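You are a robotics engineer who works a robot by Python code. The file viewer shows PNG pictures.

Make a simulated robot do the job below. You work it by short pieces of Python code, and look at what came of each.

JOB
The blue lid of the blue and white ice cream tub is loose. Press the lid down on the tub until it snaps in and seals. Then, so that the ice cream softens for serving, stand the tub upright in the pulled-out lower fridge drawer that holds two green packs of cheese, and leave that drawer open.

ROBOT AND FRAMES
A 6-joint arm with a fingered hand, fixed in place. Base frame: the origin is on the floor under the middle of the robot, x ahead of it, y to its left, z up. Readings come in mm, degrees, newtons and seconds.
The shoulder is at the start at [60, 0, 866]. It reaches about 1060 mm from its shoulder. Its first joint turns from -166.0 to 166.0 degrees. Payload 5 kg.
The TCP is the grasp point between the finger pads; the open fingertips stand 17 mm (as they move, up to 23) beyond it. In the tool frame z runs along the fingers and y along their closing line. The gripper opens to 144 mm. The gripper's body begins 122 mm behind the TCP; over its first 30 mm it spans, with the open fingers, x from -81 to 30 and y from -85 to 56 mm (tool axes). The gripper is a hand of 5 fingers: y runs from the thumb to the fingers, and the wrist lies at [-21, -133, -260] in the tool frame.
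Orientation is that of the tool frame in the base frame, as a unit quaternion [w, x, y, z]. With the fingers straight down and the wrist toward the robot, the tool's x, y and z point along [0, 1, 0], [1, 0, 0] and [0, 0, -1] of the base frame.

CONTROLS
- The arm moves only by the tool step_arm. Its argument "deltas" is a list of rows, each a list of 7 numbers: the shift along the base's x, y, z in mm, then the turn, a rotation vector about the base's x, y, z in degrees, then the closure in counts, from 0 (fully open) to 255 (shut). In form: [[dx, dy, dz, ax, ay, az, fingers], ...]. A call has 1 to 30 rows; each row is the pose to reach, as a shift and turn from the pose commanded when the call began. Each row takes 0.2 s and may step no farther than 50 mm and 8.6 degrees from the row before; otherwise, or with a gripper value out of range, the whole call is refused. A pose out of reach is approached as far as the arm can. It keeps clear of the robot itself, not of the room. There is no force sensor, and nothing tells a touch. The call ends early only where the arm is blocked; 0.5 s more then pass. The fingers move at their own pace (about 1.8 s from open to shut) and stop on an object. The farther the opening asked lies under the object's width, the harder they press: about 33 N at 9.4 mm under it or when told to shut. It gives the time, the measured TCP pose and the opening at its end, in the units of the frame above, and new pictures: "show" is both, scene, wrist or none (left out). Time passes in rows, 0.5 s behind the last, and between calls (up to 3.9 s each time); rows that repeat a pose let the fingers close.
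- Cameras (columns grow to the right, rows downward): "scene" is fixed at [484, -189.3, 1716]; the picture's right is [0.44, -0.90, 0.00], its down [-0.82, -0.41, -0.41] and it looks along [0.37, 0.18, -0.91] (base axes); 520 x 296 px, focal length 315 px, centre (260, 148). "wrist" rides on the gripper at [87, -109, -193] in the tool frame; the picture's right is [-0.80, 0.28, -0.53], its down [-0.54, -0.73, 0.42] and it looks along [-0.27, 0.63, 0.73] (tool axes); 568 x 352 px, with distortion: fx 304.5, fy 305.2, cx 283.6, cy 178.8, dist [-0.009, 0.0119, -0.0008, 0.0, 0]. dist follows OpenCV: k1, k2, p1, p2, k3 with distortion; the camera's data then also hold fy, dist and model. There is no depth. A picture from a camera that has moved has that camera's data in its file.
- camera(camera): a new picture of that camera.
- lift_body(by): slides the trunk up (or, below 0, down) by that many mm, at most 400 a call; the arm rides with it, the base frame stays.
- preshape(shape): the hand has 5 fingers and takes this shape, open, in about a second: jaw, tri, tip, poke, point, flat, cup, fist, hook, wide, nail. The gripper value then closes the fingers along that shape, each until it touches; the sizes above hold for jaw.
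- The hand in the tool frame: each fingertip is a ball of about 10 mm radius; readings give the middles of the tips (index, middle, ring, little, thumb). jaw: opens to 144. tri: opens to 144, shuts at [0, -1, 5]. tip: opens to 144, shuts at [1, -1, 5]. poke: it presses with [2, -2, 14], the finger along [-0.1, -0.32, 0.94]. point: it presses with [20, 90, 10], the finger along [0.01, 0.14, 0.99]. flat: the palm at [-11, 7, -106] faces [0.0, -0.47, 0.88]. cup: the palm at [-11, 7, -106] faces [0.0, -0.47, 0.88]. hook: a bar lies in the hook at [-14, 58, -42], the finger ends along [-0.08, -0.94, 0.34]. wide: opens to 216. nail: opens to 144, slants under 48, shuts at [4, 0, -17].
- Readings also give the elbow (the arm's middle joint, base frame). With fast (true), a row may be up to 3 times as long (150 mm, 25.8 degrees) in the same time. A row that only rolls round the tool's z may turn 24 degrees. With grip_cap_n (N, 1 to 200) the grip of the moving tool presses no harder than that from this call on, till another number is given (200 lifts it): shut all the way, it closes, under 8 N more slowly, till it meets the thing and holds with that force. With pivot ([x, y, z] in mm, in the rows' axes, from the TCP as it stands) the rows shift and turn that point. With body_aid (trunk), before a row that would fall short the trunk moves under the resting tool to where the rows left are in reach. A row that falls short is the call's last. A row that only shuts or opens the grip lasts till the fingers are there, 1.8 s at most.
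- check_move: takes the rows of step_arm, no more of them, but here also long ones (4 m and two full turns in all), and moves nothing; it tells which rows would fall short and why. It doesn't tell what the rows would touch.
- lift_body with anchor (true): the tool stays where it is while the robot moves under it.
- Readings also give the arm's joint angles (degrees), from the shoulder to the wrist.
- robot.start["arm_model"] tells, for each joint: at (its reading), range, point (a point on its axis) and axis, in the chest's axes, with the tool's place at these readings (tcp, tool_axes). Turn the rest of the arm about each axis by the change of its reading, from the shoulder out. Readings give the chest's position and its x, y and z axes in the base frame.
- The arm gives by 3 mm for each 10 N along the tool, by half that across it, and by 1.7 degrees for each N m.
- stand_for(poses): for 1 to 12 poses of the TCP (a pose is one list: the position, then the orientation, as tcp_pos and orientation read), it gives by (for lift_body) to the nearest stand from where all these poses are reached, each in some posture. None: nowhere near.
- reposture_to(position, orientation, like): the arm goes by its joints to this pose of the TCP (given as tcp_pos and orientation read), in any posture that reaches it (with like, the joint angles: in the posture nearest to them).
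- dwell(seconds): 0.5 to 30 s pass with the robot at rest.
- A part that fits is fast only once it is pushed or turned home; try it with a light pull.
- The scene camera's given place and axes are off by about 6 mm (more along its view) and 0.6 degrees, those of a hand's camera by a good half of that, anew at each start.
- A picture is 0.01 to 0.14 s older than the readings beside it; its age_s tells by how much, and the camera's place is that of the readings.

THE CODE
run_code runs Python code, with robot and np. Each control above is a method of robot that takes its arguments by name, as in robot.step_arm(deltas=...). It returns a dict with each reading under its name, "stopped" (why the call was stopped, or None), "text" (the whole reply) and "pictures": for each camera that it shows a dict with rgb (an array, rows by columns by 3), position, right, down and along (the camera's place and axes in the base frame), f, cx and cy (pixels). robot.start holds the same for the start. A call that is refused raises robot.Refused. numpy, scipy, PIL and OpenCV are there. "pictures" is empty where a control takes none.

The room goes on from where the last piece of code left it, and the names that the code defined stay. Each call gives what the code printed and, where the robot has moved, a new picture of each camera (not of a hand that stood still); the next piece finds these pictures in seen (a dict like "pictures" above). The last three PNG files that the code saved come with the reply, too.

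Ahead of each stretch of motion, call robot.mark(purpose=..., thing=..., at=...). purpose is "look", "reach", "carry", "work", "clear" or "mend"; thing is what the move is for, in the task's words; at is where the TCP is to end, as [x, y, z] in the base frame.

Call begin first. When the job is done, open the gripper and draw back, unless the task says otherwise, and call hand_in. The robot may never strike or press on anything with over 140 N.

Request:
begin()

```text
The code runs in /workdir/runs/start0.
clock: 0.0
tcp_pos: [501.4, 1.8, 1124.3]
orientation: [0.0, 0.706, 0.708, 0.0]
gripper_width: 144.0
shape: jaw
fingertips: [[8.7, 80.8, 5.8], [-16.2, 81.7, 6.4], [-39.1, 82.9, 0.0], [-61.2, 80.5, -25.4], [0.1, -82.2, 3.4]]
joint angles: [3.5, -17.0, 0.0, 88.2, -22.5, 85.4, -28.2]
elbow: [-8.1, 4.3, 1214.8]
trunk travel left (down, up): [-275.0, 315.0]
chest position: [-0.1, -0.3, 866.0]
chest axes: [[1.0, 0.0, -0.0003], [0.0, 1.0, -0.0004], [0.0003, 0.0004, 1.0]]
at 0 s; pictures: scene, wrist
```

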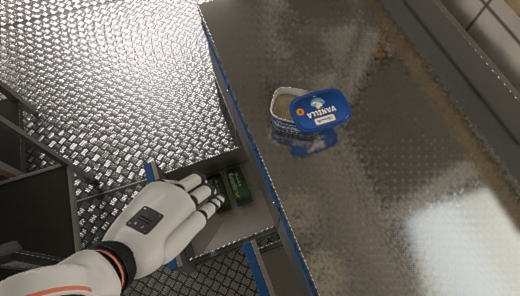

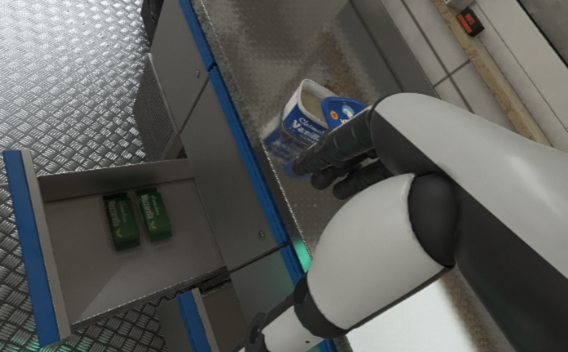

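```python
from PIL import Image
import json
s=robot.start
for k,v in s.items():
    if k not in('pictures',): print(k, v)
for c,p in s['pictures'].items():
    print(c,{k:v for k,v in p.items() if k!='rgb'})
def save(p,name,box=None,sc=3):
    im=Image.fromarray(np.asarray(p['rgb']).astype(np.uint8))
    if box: im=im.crop(box)
    im=im.resize((int(im.width*sc),int(im.height*sc)),Image.BICUBIC)
    im.save(name)
save(s['pictures']['scene'],'s0.png',sc=3)
save(s['pictures']['wrist'],'w0.png',sc=3)
save(s['pictures']['scene'],'s0c.png',box=(250,70,370,170),sc=10)
```

```text
stopped None
text clock: 0.0
tcp_pos: [501.4, 1.8, 1124.3]
orientation: [0.0, 0.706, 0.708, 0.0]
gripper_width: 144.0
shape: jaw
fingertips: [[8.7, 80.8, 5.8], [-16.2, 81.7, 6.4], [-39.1, 82.9, 0.0], [-61.2, 80.5, -25.4], [0.1, -82.2, 3.4]]
joint angles: [3.5, -17.0, 0.0, 88.2, -22.5, 85.4, -28.2]
elbow: [-8.1, 4.3, 1214.8]
trunk travel left (down, up): [-275.0, 315.0]
chest position: [-0.1, -0.3, 866.0]
chest axes: [[1.0, 0.0, -0.0003], [0.0, 1.0, -0.0004], [0.0003, 0.0004, 1.0]]
clock 0.0
tcp_pos [501.4, 1.8, 1124.3]
orientation [0.0, 0.706, 0.708, 0.0]
gripper_width 144.0
shape jaw
fingertips [[8.7, 80.8, 5.8], [-16.2, 81.7, 6.4], [-39.1, 82.9, 0.0], [-61.2, 80.5, -25.4], [0.1, -82.2, 3.4]]
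joint angles [3.5, -17.0, 0.0, 88.2, -22.5, 85.4, -28.2]
elbow [-8.1, 4.3, 1214.8]
trunk travel left (down, up) [-275.0, 315.0]
chest position [-0.1, -0.3, 866.0]
chest axes [[1.0, 0.0, -0.0003], [0.0, 1.0, -0.0004], [0.0003, 0.0004, 1.0]]
arm_model {'at': [3.54, -17.02, 0.0, 88.16, -22.54, 85.38, -28.24], 'range': [[-164.0, 164.0], [-84.0, 118.0], [0.0, 0.0], [2.0, 147.0], [-164.0, 164.0], [-164.0, 164.0], [-172.0, 172.0]], 'point': [[59.8, -0.3, -171.4], [59.7, -0.3, 0.3], [28.7, 1.5, 101.7], [-6.3, 3.6, 349.9], [105.0, -3.3, 429.4], [368.5, -19.6, 519.7], [410.6, -19.6, 463.8]], 'axis': [[0.0003, 0.0004, -1.0], [0.0617, 0.9981, 0.0004], [0.0, 0.0, 0.0], [0.0617, 0.9981, 0.0004], [0.9444, -0.0585, 0.3235], [0.6289, 0.7625, -0.1519], [0.6024, 0.0002, -0.7982]], 'slides': [False, False, False, False, False, False, False], 'tcp': [502.0, 1.8, 259.6], 'tool_axes': [[0.0007, 1.0, 0.0008], [1.0, -0.0007, 0.0007], [0.0007, 0.0008, -1.0]]}
scene {'position': array([ 484. , -189.3, 1716. ]), 'right': array([ 0.4441, -0.896 ,  0.    ]), 'down': array([-0.8179, -0.4053, -0.4085]), 'along': array([ 0.366 ,  0.1814, -0.9128]), 'f': 314.6, 'cx': 260.0, 'cy': 148.0, 'age_s': 0.074}
wrist {'position': array([ 393.6,   91.1, 1317. ]), 'right': array([ 0.2844, -0.7961,  0.5342]), 'down': array([-0.726 , -0.5427, -0.4223]), 'along': array([ 0.6261, -0.2678, -0.7323]), 'f': 304.5, 'cx': 283.6, 'cy': 178.8, 'fy': 305.2, 'dist': array([-0.009 ,  0.0119, -0.0008,  0.    ,  0.    ]), 'model': 'radial', 'age_s': 0.054}
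at 0 s; pictures: s0.png, w0.png, s0c.png
```

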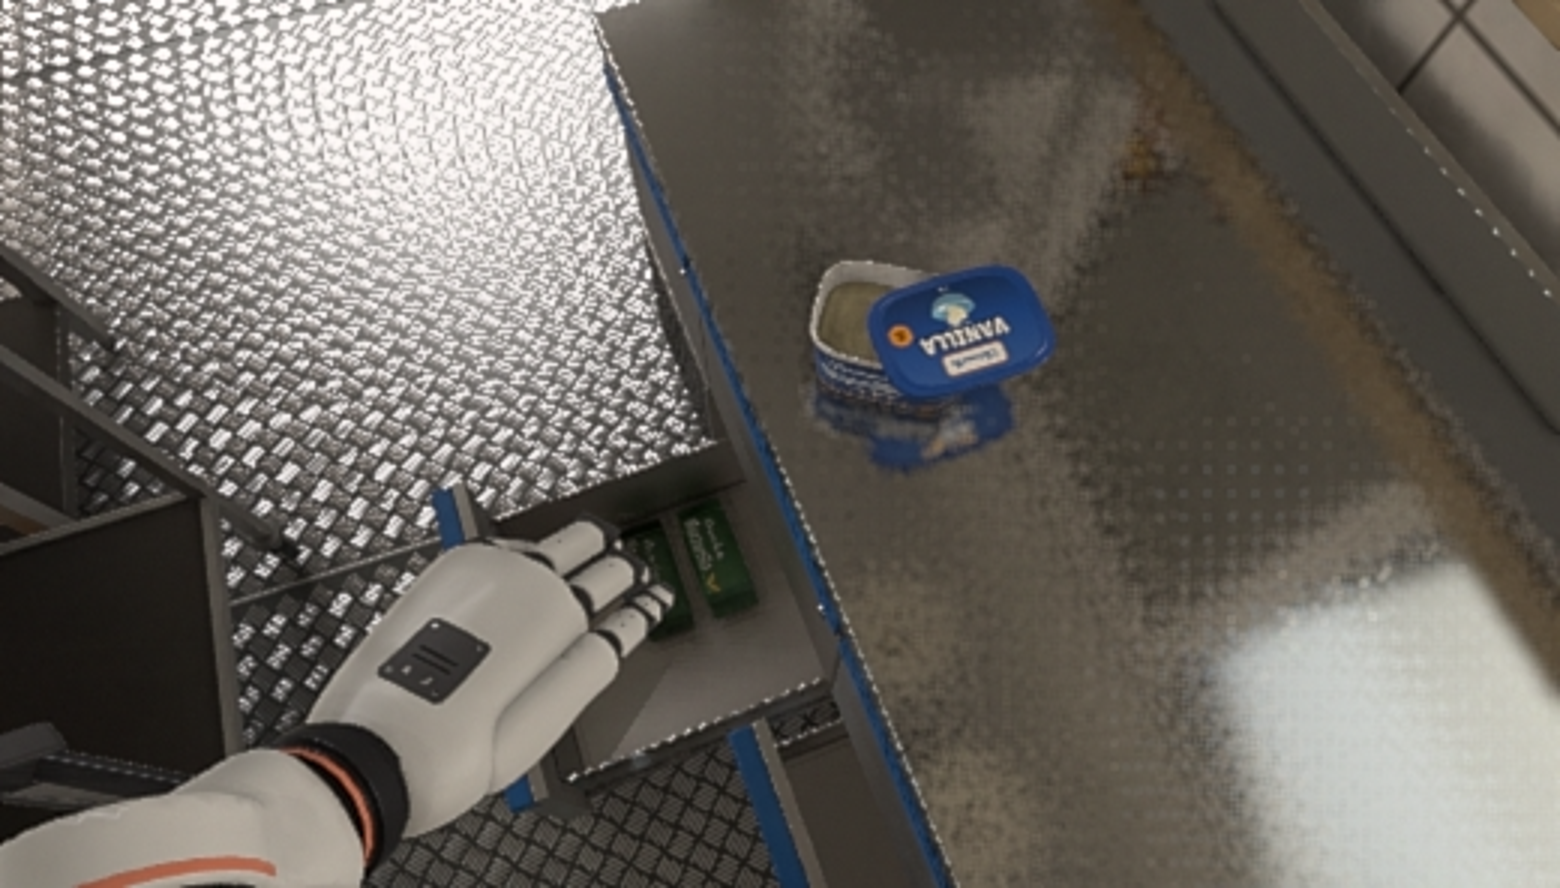

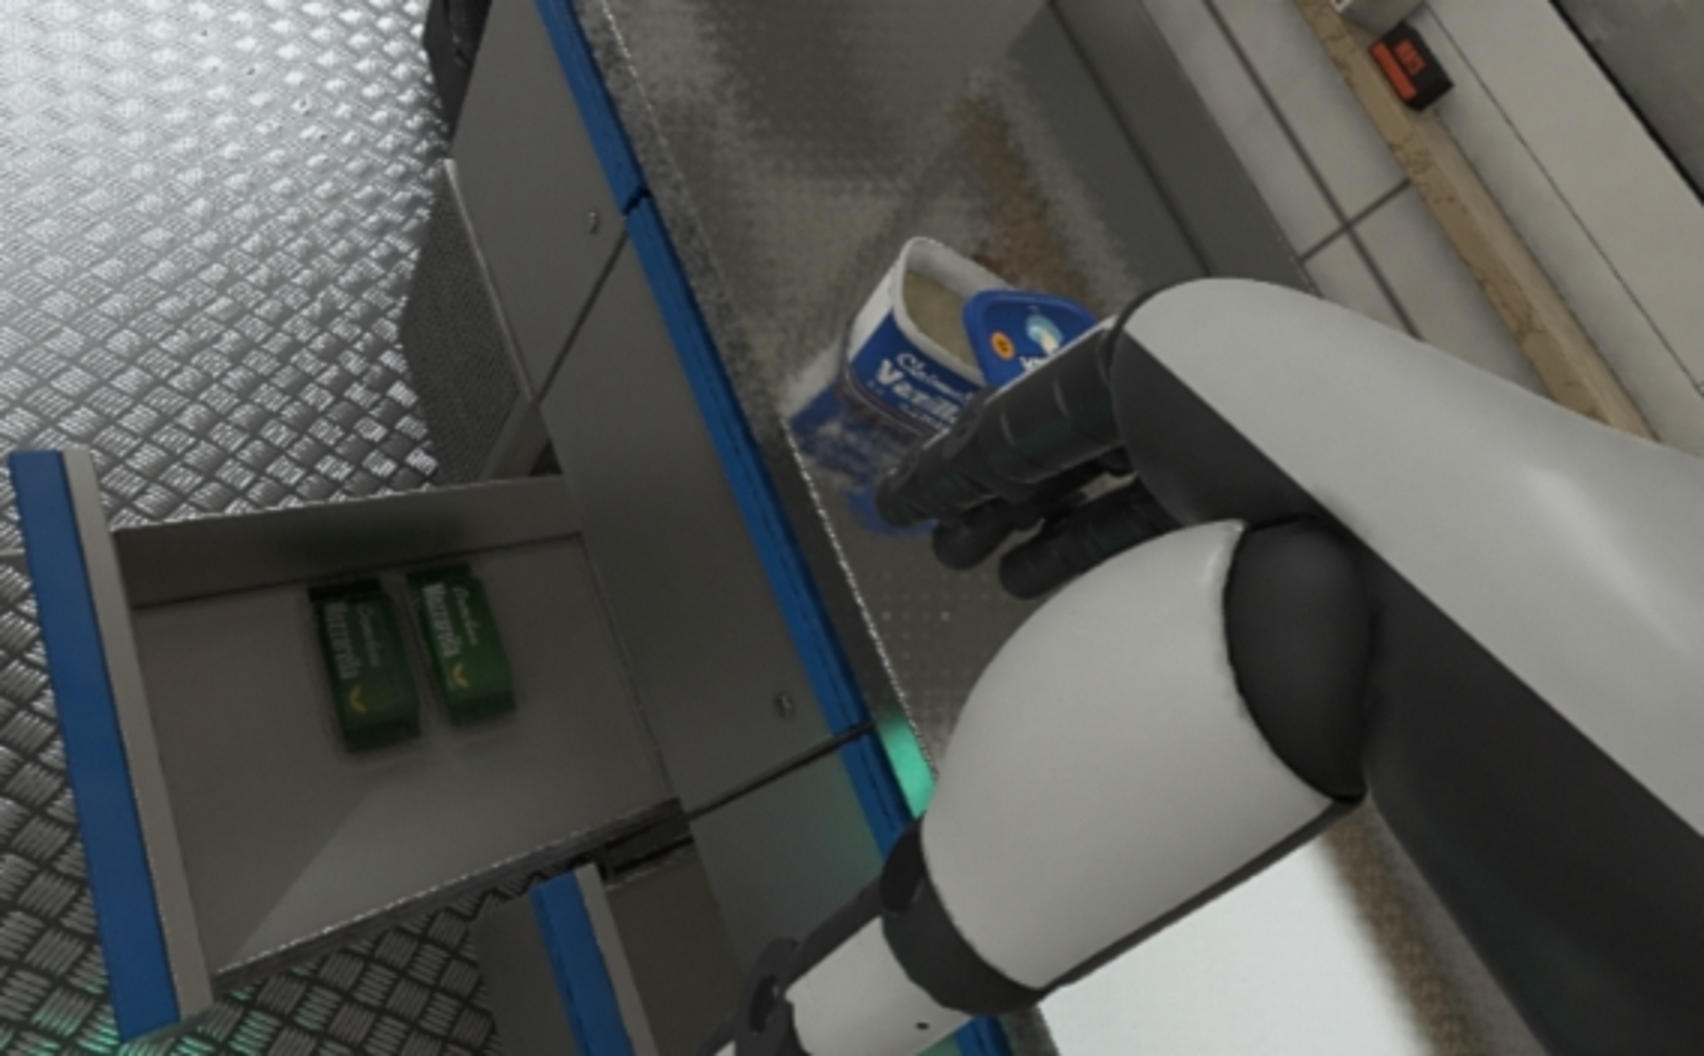

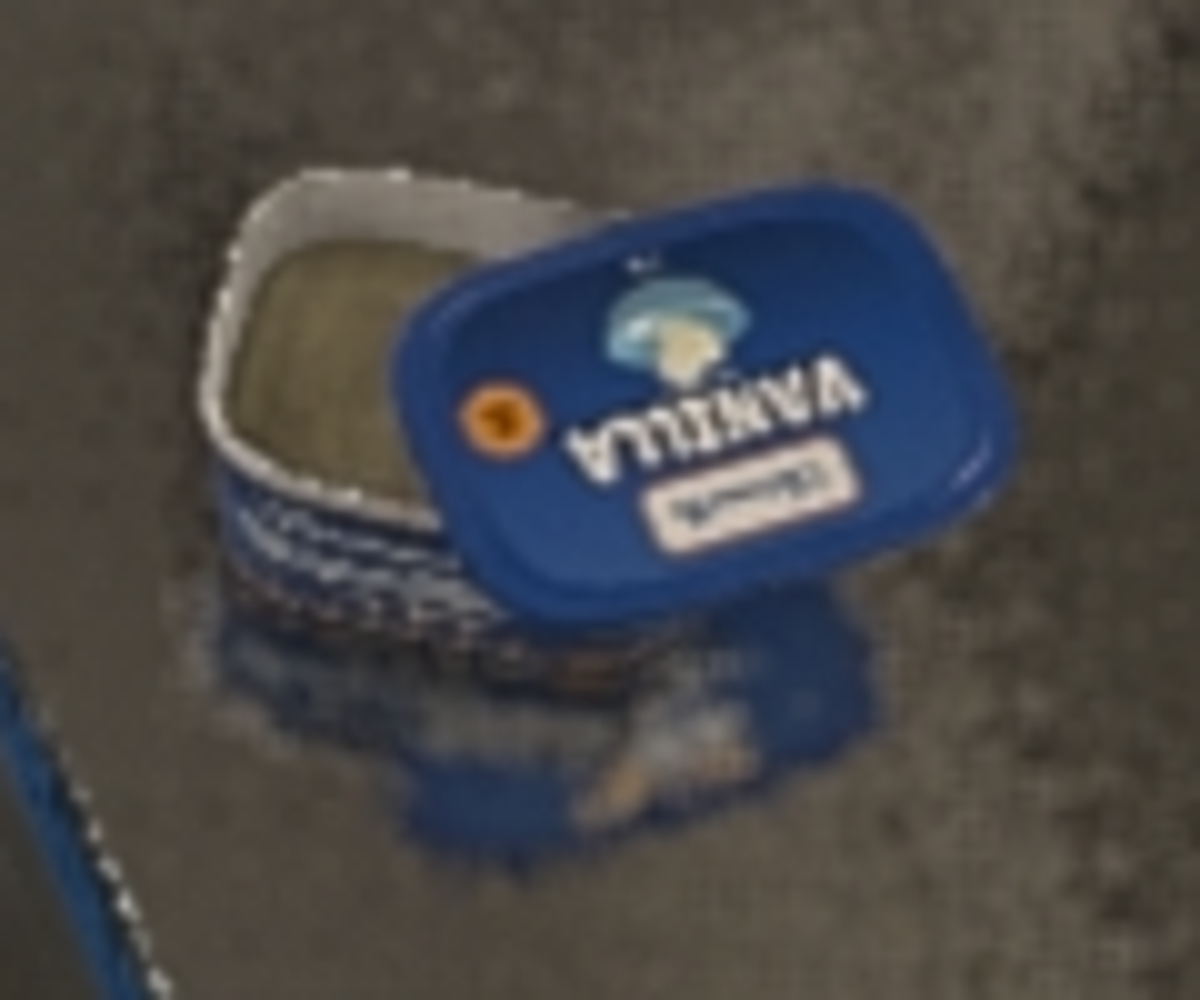

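```python
import cv2
from scipy.spatial.transform import Rotation as Rot
def ray(p,u,v):
    f=p['f']; fy=p.get('fy',f)
    if 'dist' in p:
        K=np.array([[f,0,p['cx']],[0,fy,p['cy']],[0,0,1]])
        x,y=cv2.undistortPoints(np.array([[[u,v]]],float),K,np.array(p['dist'],float))[0,0]
    else: x,y=(u-p['cx'])/f,(v-p['cy'])/fy
    d=np.array(p['along'])+x*np.array(p['right'])+y*np.array(p['down'])
    return np.array(p['position'],float), d/np.linalg.norm(d)
def proj(p,P):
    P=np.atleast_2d(P)-np.array(p['position'])
    z=P@np.array(p['along']); x=P@np.array(p['right'])/z; y=P@np.array(p['down'])/z
    if 'dist' in p:
        k1,k2,p1,p2,k3=p['dist']; r2=x*x+y*y; rad=1+k1*r2+k2*r2**2+k3*r2**3
        x,y=x*rad+2*p1*x*y+p2*(r2+2*x*x), y*rad+p1*(r2+2*y*y)+2*p2*x*y
    return np.stack([p['cx']+p['f']*x,p['cy']+p.get('fy',p['f'])*y],1)
def tri(*obs):
    A=np.zeros((3,3));b=np.zeros(3);rs=[ray(*o) for o in obs]
    for o,d in rs:
        M=np.eye(3)-np.outer(d,d);A+=M;b+=M@o
    X=np.linalg.solve(A,b)
    return X.round(1),[round(np.linalg.norm(np.cross(X-o,d)),1) for o,d in rs]
def onz(p,u,v,z):
    o,d=ray(p,u,v); return (o+d*(z-o[2])/d[2]).round(1)
S0=s['pictures']['scene'];W0=s['pictures']['wrist']
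pairs={'sticker':((300.2,112.0),(1001/3,345/3)),
'icecream logo':((317.8,102.0),(1043/3,333/3)),
'drawer front far corner':((433/3,492/3),(10/3,453/3)),
'drawer front near corner':((513/3,812/3),(122/3,1043/3)),
'drawer side far back top':((722/3,441/3),(562/3,477/3)),
'drawer side near back top':((825/3,681/3),(680/3,798/3)),
'drawer side near front top':((570/3,778/3),(215/3,975/3)),
'drawer2 corner':((731/3,733/3),(530/3,889/3)),
'cheese logo':((712/3,583/3),(459/3,680/3)),
'floor far back':((746/3,482/3),(583/3,533/3)),
}
for k,(a,b) in pairs.items(): print(k,tri((S0,*a),(W0,*b)))
save(W0,'w0c.png',box=(255,60,385,190),sc=9)
save(S0,'s0d.png',box=(130,130,320,296),sc=7)
```

```text
sticker (array([934.9, -92.7, 954.9]), [np.float64(3.7), np.float64(3.7)])
icecream logo (array([ 988.1, -125.1,  951.7]), [np.float64(5.0), np.float64(5.0)])
drawer front far corner (array([693.8, 450. , 493.5]), [np.float64(2.5), np.float64(2.5)])
drawer front near corner (array([392.6, 131.4, 473.7]), [np.float64(0.4), np.float64(0.4)])
drawer side far back top (array([921.3, 113.2, 534.9]), [np.float64(6.8), np.float64(6.8)])
drawer side near back top (array([ 703.1, -144. ,  503.3]), [np.float64(2.3), np.float64(2.3)])
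drawer side near front top (array([453.3, 111.1, 373.3]), [np.float64(2.6), np.float64(2.6)])
drawer2 corner (array([593.1, -64.6, 452.6]), [np.float64(3.8), np.float64(3.8)])
cheese logo (array([796.3,  83.5, 269.1]), [np.float64(6.4), np.float64(6.4)])
floor far back (array([893. ,  64.2, 509.3]), [np.float64(3.6), np.float64(3.6)])
at 0 s; pictures: w0c.png, s0d.png
```

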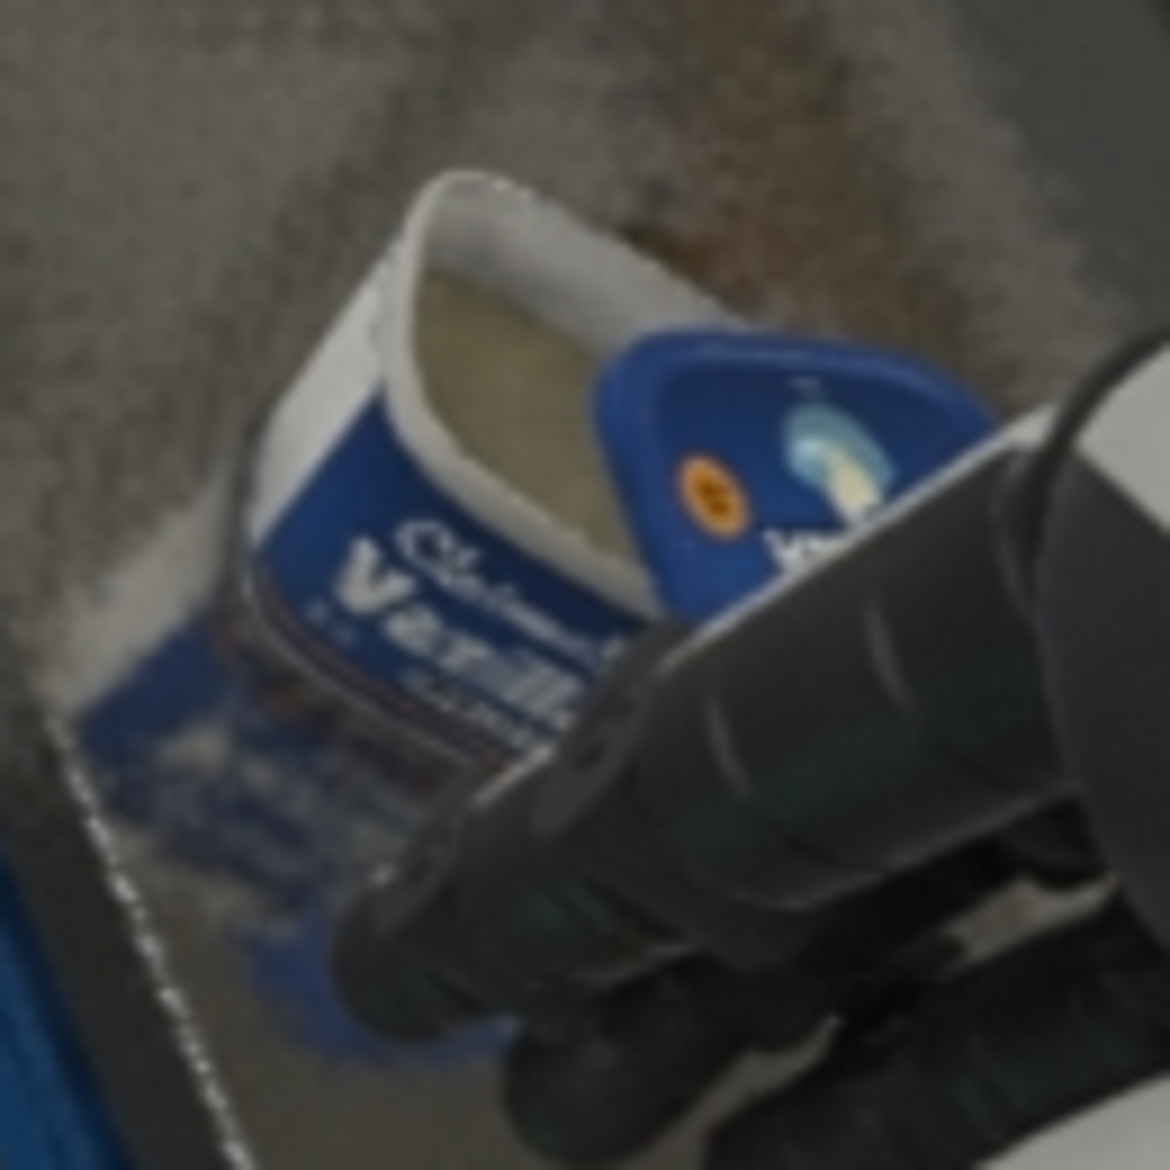

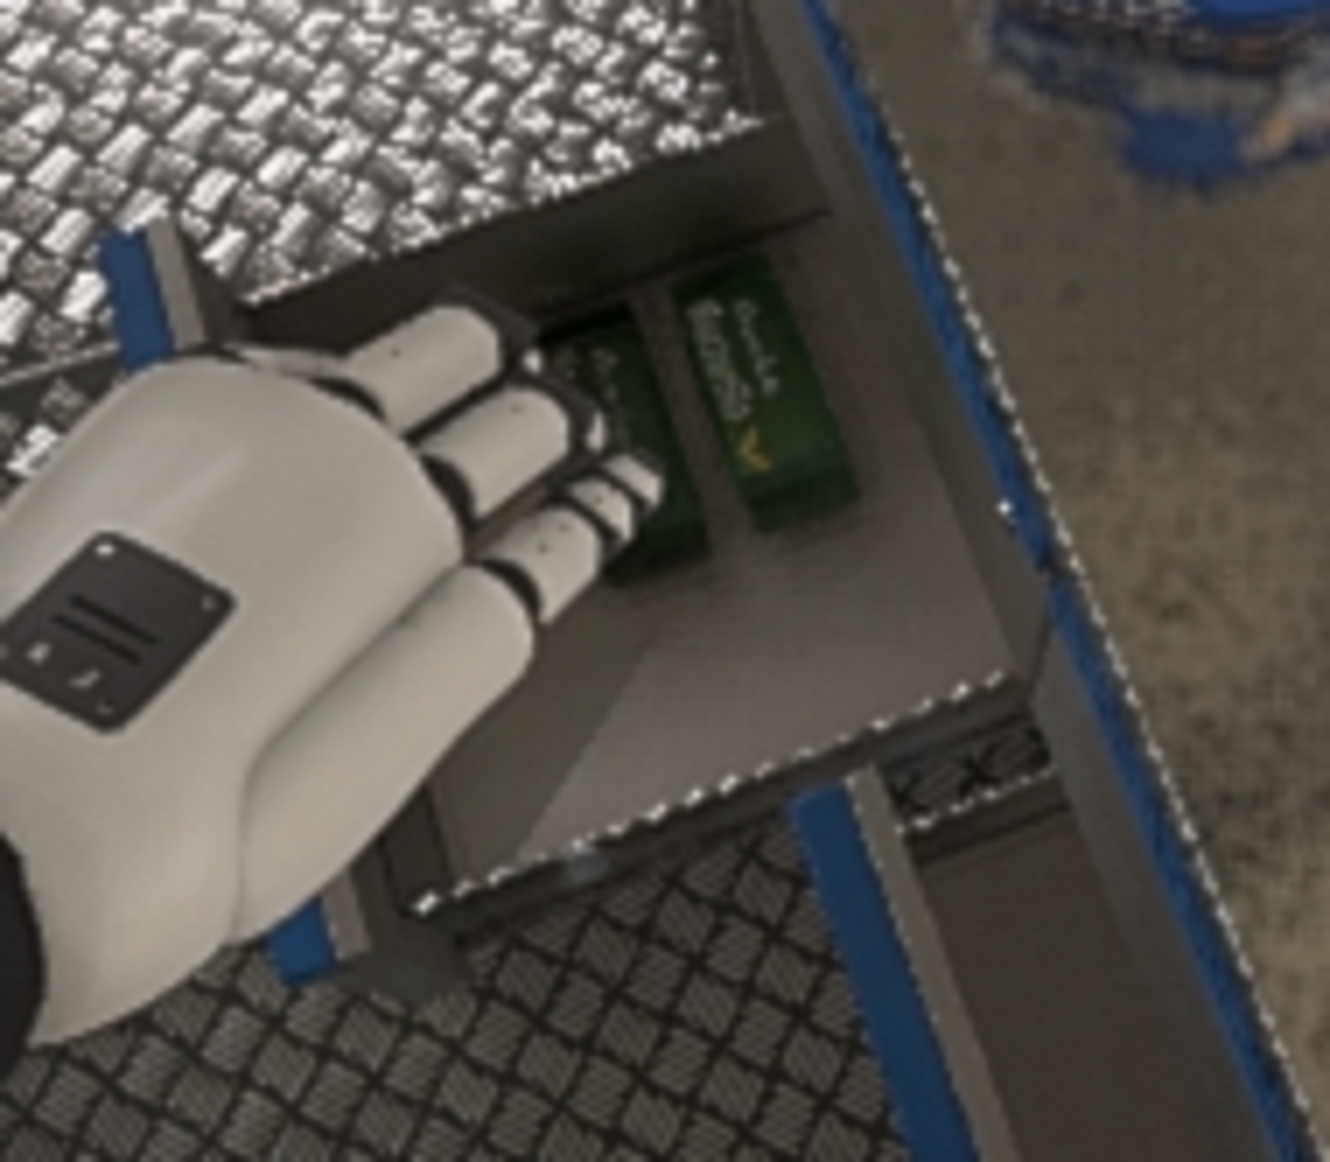

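```python
from PIL import ImageDraw
def topview(p,z,xr,yr,sc=3,name=None,grid=50):
    # image: up = +x, left = +y
    xs=np.arange(xr[1],xr[0],-1/sc); ys=np.arange(yr[1],yr[0],-1/sc)
    X,Y=np.meshgrid(xs,ys,indexing='ij')
    uv=proj(p,np.stack([X.ravel(),Y.ravel(),np.full(X.size,z)],1))
    off=0.5
    mu=(uv[:,0]-off).reshape(X.shape).astype(np.float32); mv=(uv[:,1]-off).reshape(X.shape).astype(np.float32)
    im=Image.fromarray(cv2.remap(np.asarray(p['rgb']).astype(np.uint8),mu,mv,cv2.INTER_CUBIC))
    d=ImageDraw.Draw(im)
    if grid:
        for x in np.arange(np.ceil(xr[0]/grid)*grid,xr[1],grid):
            for y in np.arange(np.ceil(yr[0]/grid)*grid,yr[1],grid):
                a,b=(yr[1]-y)*sc,(xr[1]-x)*sc
                d.line([a-4,b,a+4,b],fill=(255,255,0));d.line([a,b-4,a,b+4],fill=(255,255,0))
                d.text((a+3,b+2),f"{x:.0f},{y:.0f}",fill=(255,255,0))
    if name: im.save(name)
    return im
a=topview(S0,953,(830,1110),(-280,40),3);b=topview(W0,953,(830,1110),(-280,40),3)
im=Image.new('RGB',(a.width*2,a.height));im.paste(a,(0,0));im.paste(b,(a.width,0));im.save('t.png')
a=topview(S0,255,(350,1100),(-300,550),1.1,grid=100);b=topview(W0,255,(350,1100),(-300,550),1.1,grid=100)
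im=Image.new('RGB',(a.width*2,a.height));im.paste(a,(0,0));im.paste(b,(a.width,0));im.save('t2.png')
```

```text
at 0 s; pictures: t.png, t2.png
```

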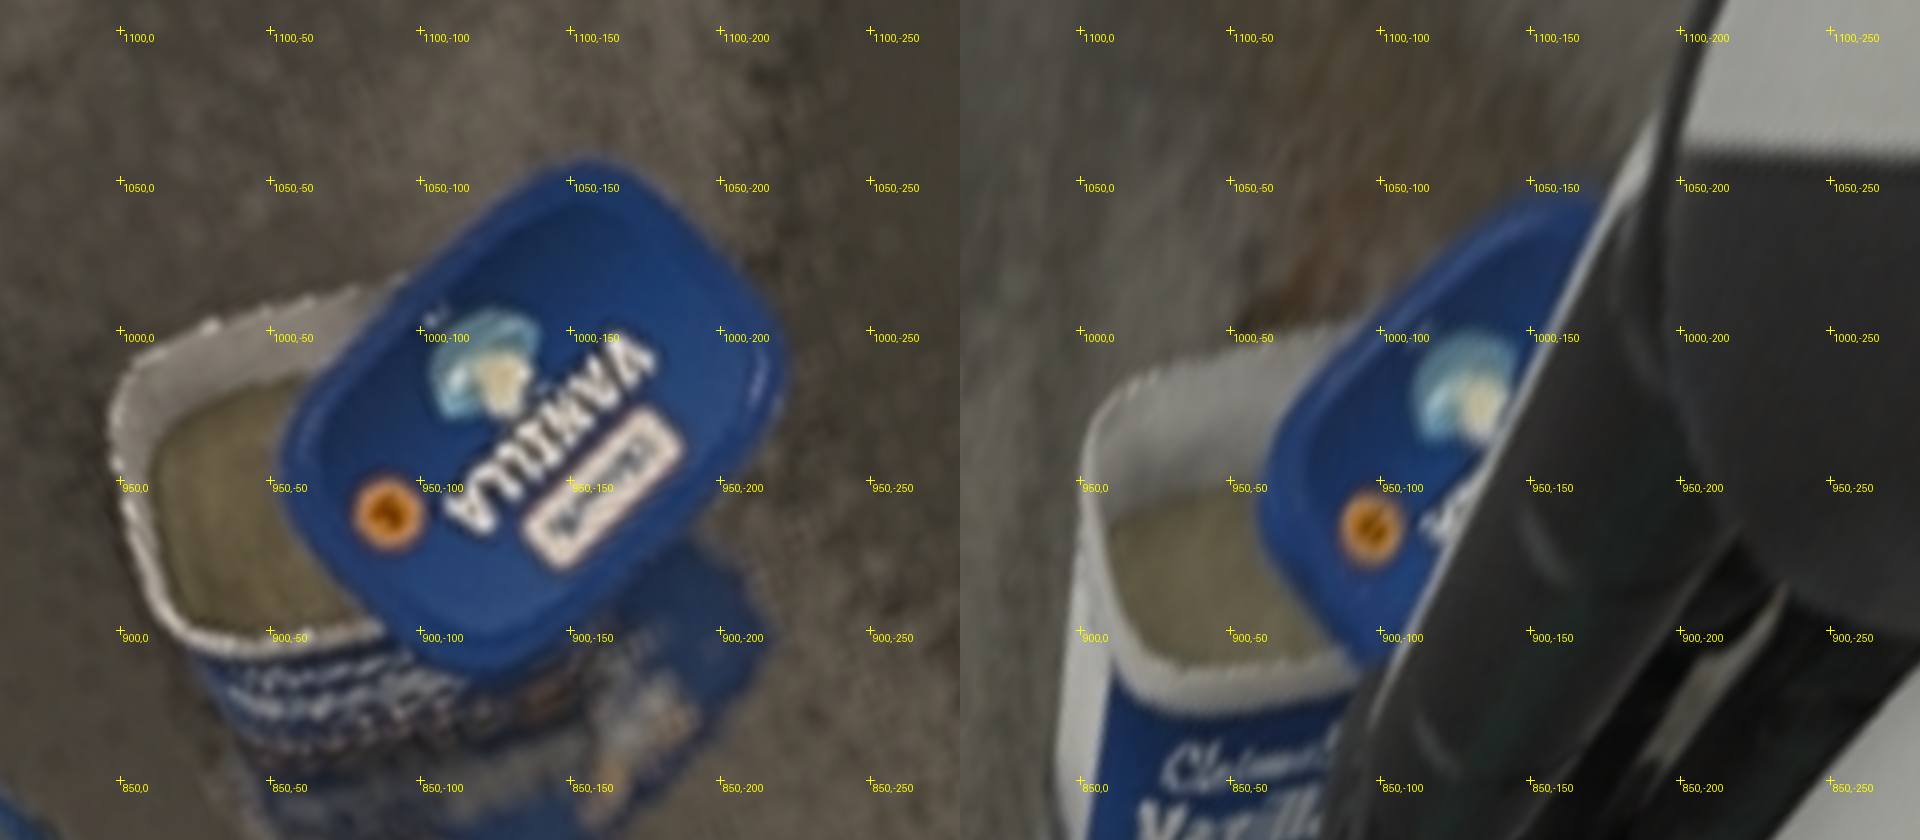

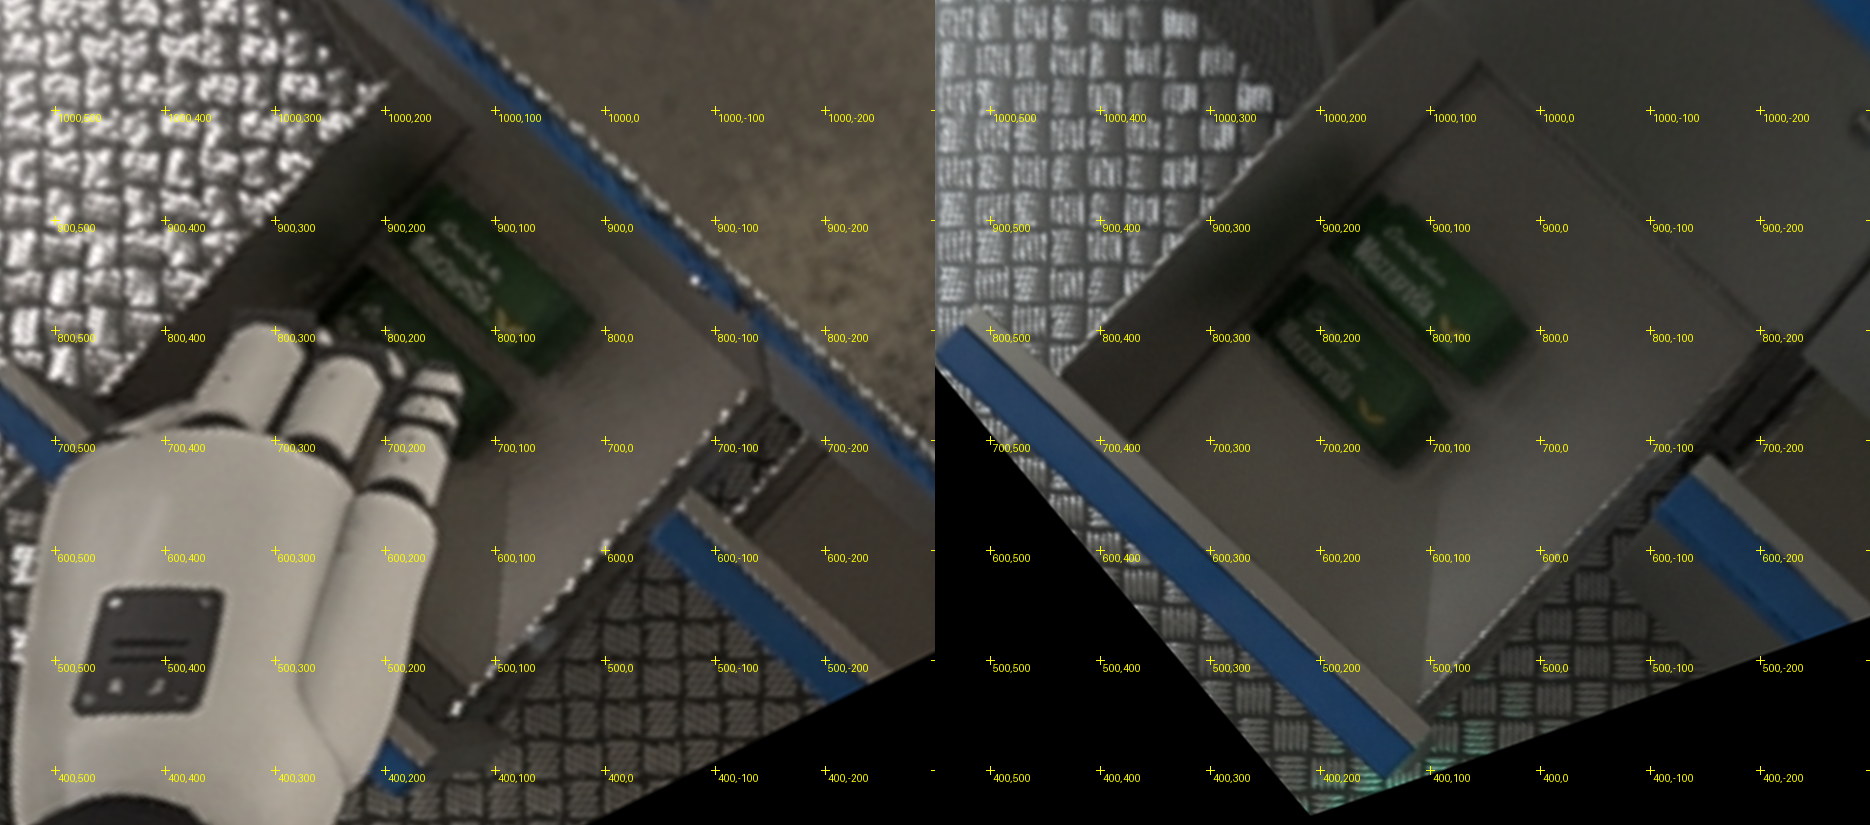

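```python
from scipy.optimize import least_squares
am=s['arm_model']
AP=np.array(am['point'],float);AX=np.array(am['axis'],float);Q0=np.array(am['at']);RG=np.array(am['range'])
T0=np.array(am['tcp']);R0=np.array(am['tool_axes']).T
def fk(q,cz=866,full=False):
    R=np.eye(3);t=np.zeros(3);pts=[]
    for i in range(7):
        pts.append(R@AP[i]+t+[0,0,cz])
        if i==2: continue
        Ri=Rot.from_rotvec(AX[i]/np.linalg.norm(AX[i])*np.radians(q[i]-Q0[i])).as_matrix()
        t=t+R@(AP[i]-Ri@AP[i]);R=R@Ri
    p=R@T0+t+[0,0,cz-1.3]
    return (p,R@R0,np.array(pts)) if full else (p,R@R0)
idx=[0,1,3,4,5,6]
def ik(p,R,cz,q0=None):
    q0=np.array(Q0 if q0 is None else q0,float)
    def res(x):
        q=np.zeros(7);q[idx]=x;pp,RR=fk(q,cz)
        return np.r_[pp-p,200*Rot.from_matrix(RR@R.T).as_rotvec()]
    r=least_squares(res,np.clip(q0[idx],RG[idx,0]+.01,RG[idx,1]-.01),bounds=(RG[idx,0],RG[idx,1]))
    q=np.zeros(7);q[idx]=r.x
    return q.round(1),round(float(np.linalg.norm(r.fun)),1)
def Rtool(yaw,tilt=0,pitch=0):
    # yaw: heading of tool y; tilt>0: wrist leans to tool +x; pitch>0: fingers point outward along y
    y=np.array([np.cos(np.radians(yaw)),np.sin(np.radians(yaw)),0]);z=np.array([0,0,-1.]);x=np.cross(y,z)
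    return np.stack([x,y,z],1)@Rot.from_euler('y',-tilt,degrees=True).as_matrix()@Rot.from_euler('x',-pitch,degrees=True).as_matrix()
def quat(R):
    q=Rot.from_matrix(R).as_quat();return [float(q[3]),float(q[0]),float(q[1]),float(q[2])]
def Rq(q): return Rot.from_quat([q[1],q[2],q[3],q[0]]).as_matrix()
# lid outline from the scene
rgb=np.asarray(S0['rgb']).astype(float)
big=cv2.resize(rgb,None,fx=8,fy=8,interpolation=cv2.INTER_CUBIC)
bl=big[...,2]-big[...,0]
m=(bl>30).astype(np.uint8);m[:,:int(288*8)]=0;m[int(134*8):]=0
cs,_=cv2.findContours(m,cv2.RETR_EXTERNAL,cv2.CHAIN_APPROX_NONE);c=max(cs,key=cv2.contourArea)[:,0]/8+1/16
P=np.array([onz(S0,u,v,950) for u,v in c[::6]])[:,:2]
def sup(x,P):
    cx,cy,th,a,b,n=x;d=P-[cx,cy];u=d@[np.cos(th),np.sin(th)];v=d@[-np.sin(th),np.cos(th)]
    r=((abs(u)/a)**n+(abs(v)/b)**n)**(1/n)
    return np.hypot(u,v)*(1-1/r)
r=least_squares(sup,[972,-138,-0.8,87,62,4],args=(P,),loss='cauchy',f_scale=1);print(r.x,np.degrees(r.x[2]),np.median(abs(r.fun)))
for tilt in (0,10,15,20,25,30,35):
    print(tilt,'width',ik(np.array([972,-138,955]),Rtool(43,tilt),1181),ik(np.array([955,-85,955]),Rtool(14,tilt),1181))
for tilt in (0,-10,-15,-20,-25,-30):
    print(tilt,'length',ik(np.array([972,-138,955]),Rtool(-47,tilt),1181),ik(np.array([955,-85,955]),Rtool(-76,tilt),1181))
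```

```text
code4:40: RuntimeWarning: invalid value encountered in power
  r=((abs(u)/a)**n+(abs(v)/b)**n)**(1/n)
[ 9.71495840e+02 -1.37582186e+02 -7.72041327e-01  8.32911963e+01
  6.09033715e+01  3.79783984e+00] -44.23470962172269 0.7237734819163409
0 width (array([ 15.9,  82.4,   0. ,  11.8,  17.5,  65.2, -86.7]), 56.2) (array([ 10. ,  81.4,   0. ,  11.8,   1.7,  60.1, -46.6]), 9.6)
10 width (array([ 14.4,  82.2,   0. ,  11.8,  14.4,  61.6, -88. ]), 34.5) (array([  7. ,  77.5,   0. ,  18.5,  -7.5,  54.1, -41.7]), 0.0)
15 width (array([ 13.7,  82.2,   0. ,  11.8,  12.7,  59.7, -88.4]), 23.5) (array([  5.4,  71.7,   0. ,  29.6, -11.4,  45.6, -36.6]), 0.0)
20 width (array([ 12.9,  82.2,   0. ,  11.8,  11. ,  57.6, -88.6]), 12.6) (array([  3.8,  68.8,   0. ,  35.7, -18.1,  40.2, -30.2]), 0.0)
25 width (array([ 12.2,  82.3,   0. ,  11.8,   9.2,  55.5, -88.5]), 1.6) (array([  2.2,  67. ,   0. ,  40. , -26.8,  36.3, -22.5]), 0.0)
30 width (array([ 11.3,  70.8,   0. ,  34.3,  17.3,  39.1, -91.8]), 0.0) (array([  0.7,  65.9,   0. ,  43.4, -37.3,  33.9, -13.6]), 0.0)
35 width (array([  10.3,   66. ,    0. ,   44.6, -142.4,  -28.3,   99.1]), 0.0) (array([ -0.9,  65.3,   0. ,  46. , -49.1,  32.8,  -4.2]), 0.0)
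0 length (array([  4.1,  82. ,   0. ,  11.8, -46.6,  64.7,  35.1]), 24.2) (array([ -2.3,  82. ,   0. ,  11.8, -61.6,  83. ,  61.2]), 43.7)
-10 length (array([  6.3,  81.9,   0. ,  11.8, -37.6,  60.9,  35.7]), 6.3) (array([ -1.8,  82.2,   0. ,  11.8, -59.3,  79.6,  66.8]), 18.7)
-15 length (array([  7.5,  75.9,   0. ,  23.4, -32.3,  51.9,  39.9]), 0.0) (array([ -1.6,  82.3,   0. ,  11.8, -58.3,  77.9,  69.7]), 6.2)
-20 length (array([  8.8,  69.6,   0. ,  36.3, -26.5,  40.3,  44.6]), 0.0) (array([ -1.4,  72.7,   0. ,  30.6, -57.5,  65.7,  82.9]), 0.0)
-25 length (array([ 10. ,  66.3,   0. ,  43.9, -19.8,  31.2,  46. ]), 0.0) (array([ -1. ,  66.2,   0. ,  44.1, -59.1,  54.5,  95.9]), 0.0)
-30 length (array([ 11.2,  64.2,   0. ,  49.6, -10.6,  23.3,  43.9]), 0.0) (array([ -0.7,  62.3,   0. ,  53. , -63. ,  45.9, 108.4]), 0.0)
at 0 s; pictures: none, as the robot has not moved
```

```python
def outline(cx,cy,th,a,b,n,z,N=200):
    t=np.linspace(0,2*np.pi,N);u=a*np.sign(np.cos(t))*abs(np.cos(t))**(2/n);v=b*np.sign(np.sin(t))*abs(np.sin(t))**(2/n)
    return np.stack([cx+u*np.cos(th)-v*np.sin(th),cy+u*np.sin(th)+v*np.cos(th),np.full(N,z)],1)
rimS=np.array([(620,213),(530,194),(465,180),(400,170),(310,172),(262,197),(228,255),(207,335),(200,395),(215,445),(255,480),(330,507),(420,530)])/10+[250,70]
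for z in (935,941,947):
    Pr=np.array([onz(S0,u,v,z) for u,v in rimS])[:,:2]
    r=least_squares(lambda x:sup([*x,82,59.5,3.8],Pr),[955,-85,-1.33]);print(z,r.x,np.degrees(r.x[2]),r.fun.round(1))
import matplotlib;matplotlib.use('Agg');import matplotlib.pyplot as plt
Pr=np.array([onz(S0,u,v,941) for u,v in rimS])[:,:2]
r=least_squares(lambda x:sup([*x,82,59.5,3.8],Pr),[955,-85,-1.33])
tubo=outline(*r.x,82,59.5,3.8,941);lido=outline(971.5,-137.6,-0.772,83.3,60.9,3.8,950)
plt.figure(figsize=(9,8));plt.plot(-tubo[:,1],tubo[:,0]);plt.plot(-lido[:,1],lido[:,0]);plt.plot(-Pr[:,1],Pr[:,0],'.');plt.plot(-P[:,1],P[:,0],'.',ms=1)
L=np.array([.716,-.698]);Wd=np.array([.698,.716])
for sft in (0,15):
  for sg in (-1,1):
    c=np.array([971.5,-137.6])+sft*L+sg*71*Wd;plt.gca().add_patch(plt.Circle((-c[1],c[0]),10,fill=False))
plt.axis('equal');plt.grid();plt.savefig('p.png')
for tilt in (28,30,32,34):
    print(tilt,ik(np.array([980,-146,950]),Rtool(46,tilt),1176),robot.stand_for(poses=[[980,-146,950]+quat(Rtool(46,tilt)),[965,-95,945]+quat(Rtool(14,tilt)),[970,-140,1000]+quat(Rtool(46,tilt))])['text'])
```

```text
935 [966.61943023 -76.82870126  -1.35246661] -77.49062844470353 [-0.2 -0.2  0.2 -0.  -0.3 -0.   0.6  0.2 -0.5 -0.2  0.2 -0.5  0.1]
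941 [962.85228527 -78.46884548  -1.35988337] -77.91557758657414 [-0.3 -0.5 -0.2 -0.5 -0.5  0.1  0.8  0.3 -0.5 -0.3 -0.1 -0.9 -0.5]
947 [959.11533615 -80.16198366  -1.36665898] -78.30379133181933 [-0.5 -0.7 -0.6 -1.1 -0.7  0.3  1.   0.3 -0.5 -0.4 -0.4 -1.4 -1.1]
Traceback (most recent call last):
  File "code5", line 9, in <module>
    import matplotlib;matplotlib.use('Agg');import matplotlib.pyplot as plt
    ^^^^^^^^^^^^^^^^^
ModuleNotFoundError: No module named 'matplotlib'
at 0 s; pictures: none, as the robot has not moved
```

```python
tubo=outline(962.8,-78.5,-1.36,82,59.5,3.8,941);lido=outline(971.5,-137.6,-0.772,83.3,60.9,3.8,950)
im=topview(S0,945,(850,1090),(-250,30),4);d=ImageDraw.Draw(im)
px=lambda p:((30-p[1])*4,(1090-p[0])*4)
d.line([px(p) for p in tubo],fill='red');d.line([px(p) for p in lido],fill='cyan')
L=np.array([.716,-.698]);Wd=np.array([.698,.716])
for sft in (0,15,25):
  for sg in (-1,1):
    c=np.array([971.5,-137.6])+sft*L+sg*71*Wd;a,b=px(c);d.ellipse([a-40,b-40,a+40,b+40],outline='lime')
im.save('p.png')
for tilt in (28,30,32,34,36):
    print(tilt,ik(np.array([984,-150,950]),Rtool(46,tilt),1176),robot.stand_for(poses=[[984,-150,950]+quat(Rtool(46,tilt)),[965,-95,945]+quat(Rtool(14,tilt)),[970,-140,1000]+quat(Rtool(46,tilt))]))
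```

```text
28 (array([  12.9,   82.9,    0. ,   11.8, -139.5,  -52.9,  113.7]), 5.8) {'stopped': None, 'text': 'by: None', 'by': None, 'pictures': {}}
30 (array([  12.6,   82.9,    0. ,   11.8, -140.6,  -52. ,  113.1]), 1.3) {'stopped': None, 'text': 'by: None', 'by': None, 'pictures': {}}
32 (array([  12.3,   76.2,    0. ,   24.8, -140.3,  -43.6,  105.9]), 0.0) {'stopped': None, 'text': 'by: None', 'by': None, 'pictures': {}}
34 (array([  12. ,   72.7,    0. ,   31.9, -139.8,  -37.9,  100.6]), 0.0) {'stopped': None, 'text': 'by: None', 'by': None, 'pictures': {}}
36 (array([  11.7,   70.3,    0. ,   37. , -139. ,  -33.1,   95.8]), 0.0) {'stopped': None, 'text': 'by: None', 'by': None, 'pictures': {}}
at 0 s; pictures: scene, wrist, p.png
```

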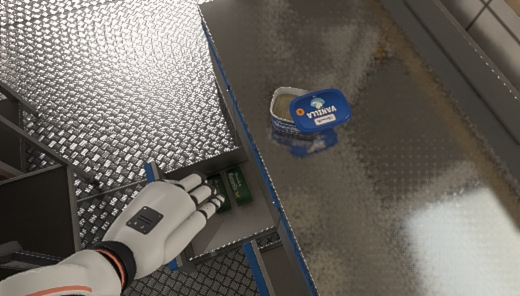

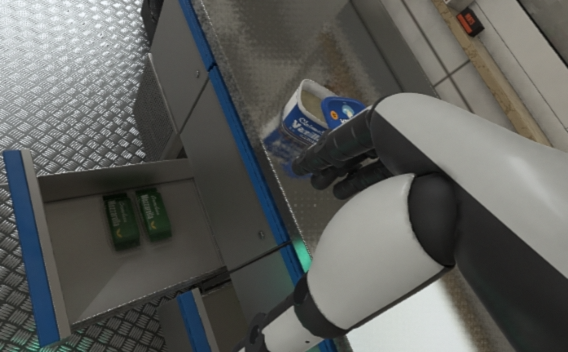

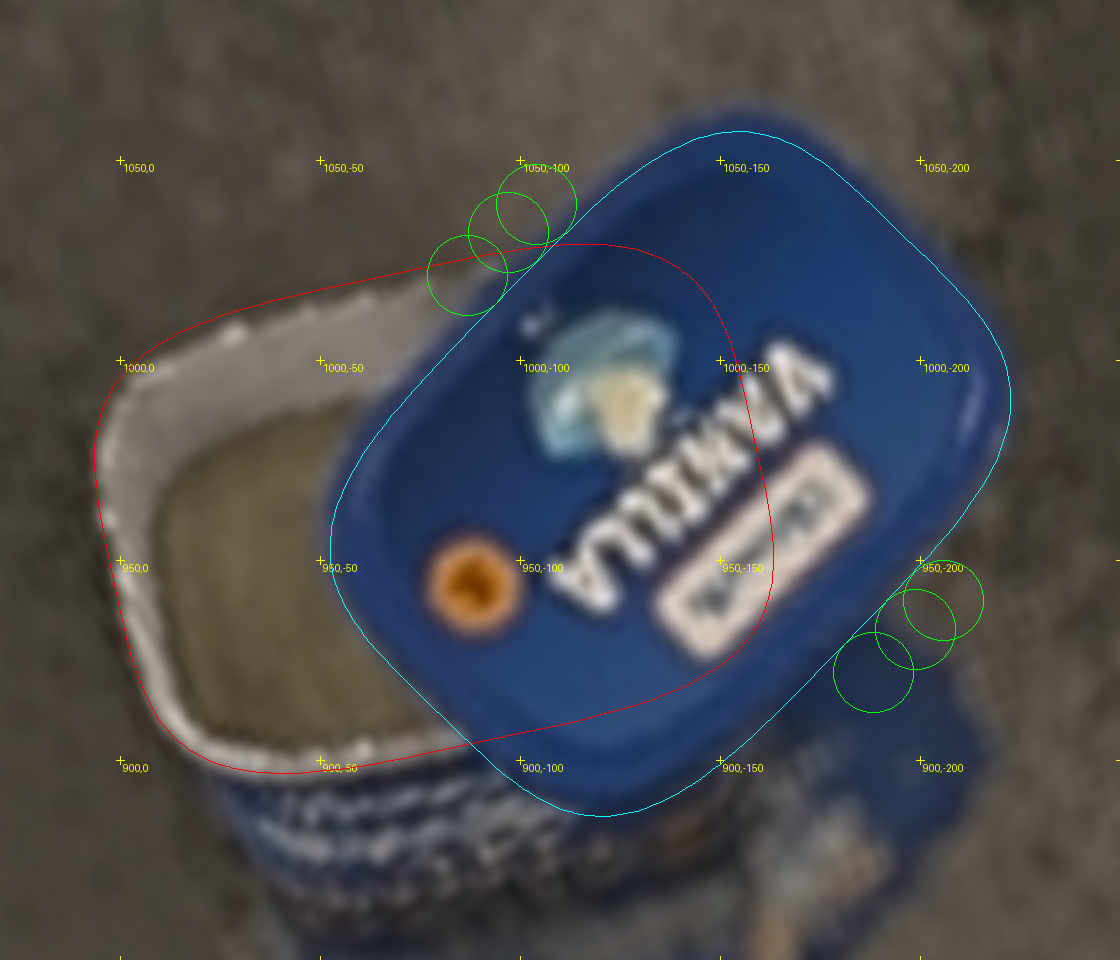

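```python
for nm,p,yaw in (('pick',[987,-153,948],46),('pick0',[972,-138,948],46),('place',[967,-100,942],12)):
    for tilt in (20,30,35,40,45,50,55,60):
        R=Rtool(yaw,tilt);w=np.array(p)+R@[-21,-133,-260]
        print(nm,tilt,round(np.linalg.norm(w-[60,0,1181])),w.round(),robot.stand_for(poses=[p+quat(R)])['by'])
```

```text
pick 20 810 [ 845. -201. 1200.] None
pick 30 773 [ 814. -171. 1184.] None
pick 35 756 [ 800. -157. 1173.] None
pick 40 740 [ 786. -144. 1161.] None
pick 45 726 [ 773. -131. 1147.] 200.0
pick 50 713 [ 761. -120. 1131.] 200.0
pick 55 702 [ 750. -109. 1114.] 200.0
pick 60 693 [ 740. -100. 1096.] 200.0
pick0 20 792 [ 830. -186. 1200.] None
pick0 30 755 [ 799. -156. 1184.] None
pick0 35 739 [ 785. -142. 1173.] None
pick0 40 723 [ 771. -129. 1161.] 200.0
pick0 45 708 [ 758. -116. 1147.] 200.0
pick0 50 696 [ 746. -105. 1131.] 200.0
pick0 55 685 [ 735.  -94. 1114.] 200.0
pick0 60 676 [ 725.  -85. 1096.] 200.0
place 20 765 [ 823.  -60. 1194.] None
place 30 754 [ 814.  -18. 1178.] None
place 35 750 [8.090e+02 1.000e+00 1.167e+03] None
place 40 746 [ 806.   20. 1155.] None
place 45 744 [ 802.   38. 1141.] None
place 50 742 [ 798.   54. 1125.] None
place 55 742 [ 795.   69. 1108.] None
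place 60 742 [ 792.   82. 1090.] None
at 0 s; pictures: scene, wrist
```

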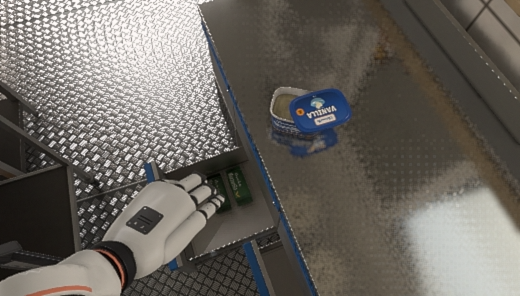

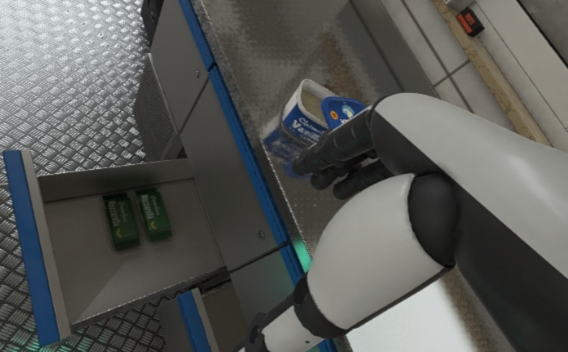

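```python
def rowto(p,R,p0,R0_,g=0):
    return [*map(float,np.array(p)-p0),*map(float,np.degrees(Rot.from_matrix(R@R0_.T).as_rotvec())),g]
pc=np.array(s['tcp_pos']);Rc=Rq(s['orientation'])
for nm,p,yaw,tilts in (('pick',[987,-153,948],46,(30,35,40,45)),('place',[967,-100,942],12,(20,30,35,45))):
    for tilt in tilts:
        R=Rtool(yaw,tilt)
        r=robot.check_move(deltas=[rowto(np.array(p)-[100,0,200],R,pc,Rc),rowto(np.array(p)-[0,0,300],R,pc,Rc)])
        print(nm,tilt,r['text'])
```

```text
pick 30 would fall short: row 2 (row 2: the arm is stretched; short by 5.0 mm and 0.0 degrees; no clear posture reaches the last pose from here; it does with the tool turned by [-2.0, -28.0, 11.0] degrees about the base axes; with body_aid the robot looks for a place from which the rows are in reach)
fingertips at the last pose, as now bent (base frame): [[1041.0, -91.0, 640.0], [1057.0, -106.0, 652.0], [1070.0, -117.0, 669.0], [1072.0, -123.0, 702.0], [931.0, -213.0, 646.0]]
pick 35 every row is in reach
fingertips at the last pose, as now bent (base frame): [[1041.0, -91.0, 640.0], [1057.0, -105.0, 653.0], [1069.0, -115.0, 671.0], [1069.0, -120.0, 705.0], [931.0, -213.0, 646.0]]
pick 40 every row is in reach
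fingertips at the last pose, as now bent (base frame): [[1042.0, -92.0, 640.0], [1057.0, -105.0, 655.0], [1067.0, -114.0, 674.0], [1065.0, -116.0, 708.0], [932.0, -213.0, 646.0]]
pick 45 every row is in reach
fingertips at the last pose, as now bent (base frame): [[1042.0, -92.0, 639.0], [1056.0, -105.0, 656.0], [1065.0, -112.0, 677.0], [1061.0, -113.0, 711.0], [932.0, -214.0, 647.0]]
place 20 every row is in reach
fingertips at the last pose, as now bent (base frame): [[1046.0, -76.0, 635.0], [1052.0, -100.0, 643.0], [1057.0, -118.0, 656.0], [1056.0, -131.0, 688.0], [887.0, -118.0, 640.0]]
place 30 every row is in reach
fingertips at the last pose, as now bent (base frame): [[1046.0, -78.0, 634.0], [1052.0, -99.0, 646.0], [1056.0, -116.0, 663.0], [1054.0, -122.0, 696.0], [887.0, -118.0, 640.0]]
place 35 every row is in reach
fingertips at the last pose, as now bent (base frame): [[1046.0, -79.0, 634.0], [1052.0, -99.0, 647.0], [1056.0, -114.0, 665.0], [1053.0, -118.0, 699.0], [887.0, -118.0, 640.0]]
place 45 every row is in reach
fingertips at the last pose, as now bent (base frame): [[1047.0, -80.0, 633.0], [1051.0, -98.0, 650.0], [1055.0, -110.0, 671.0], [1051.0, -107.0, 705.0], [887.0, -119.0, 641.0]]
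at 0 s; pictures: scene, wrist
```

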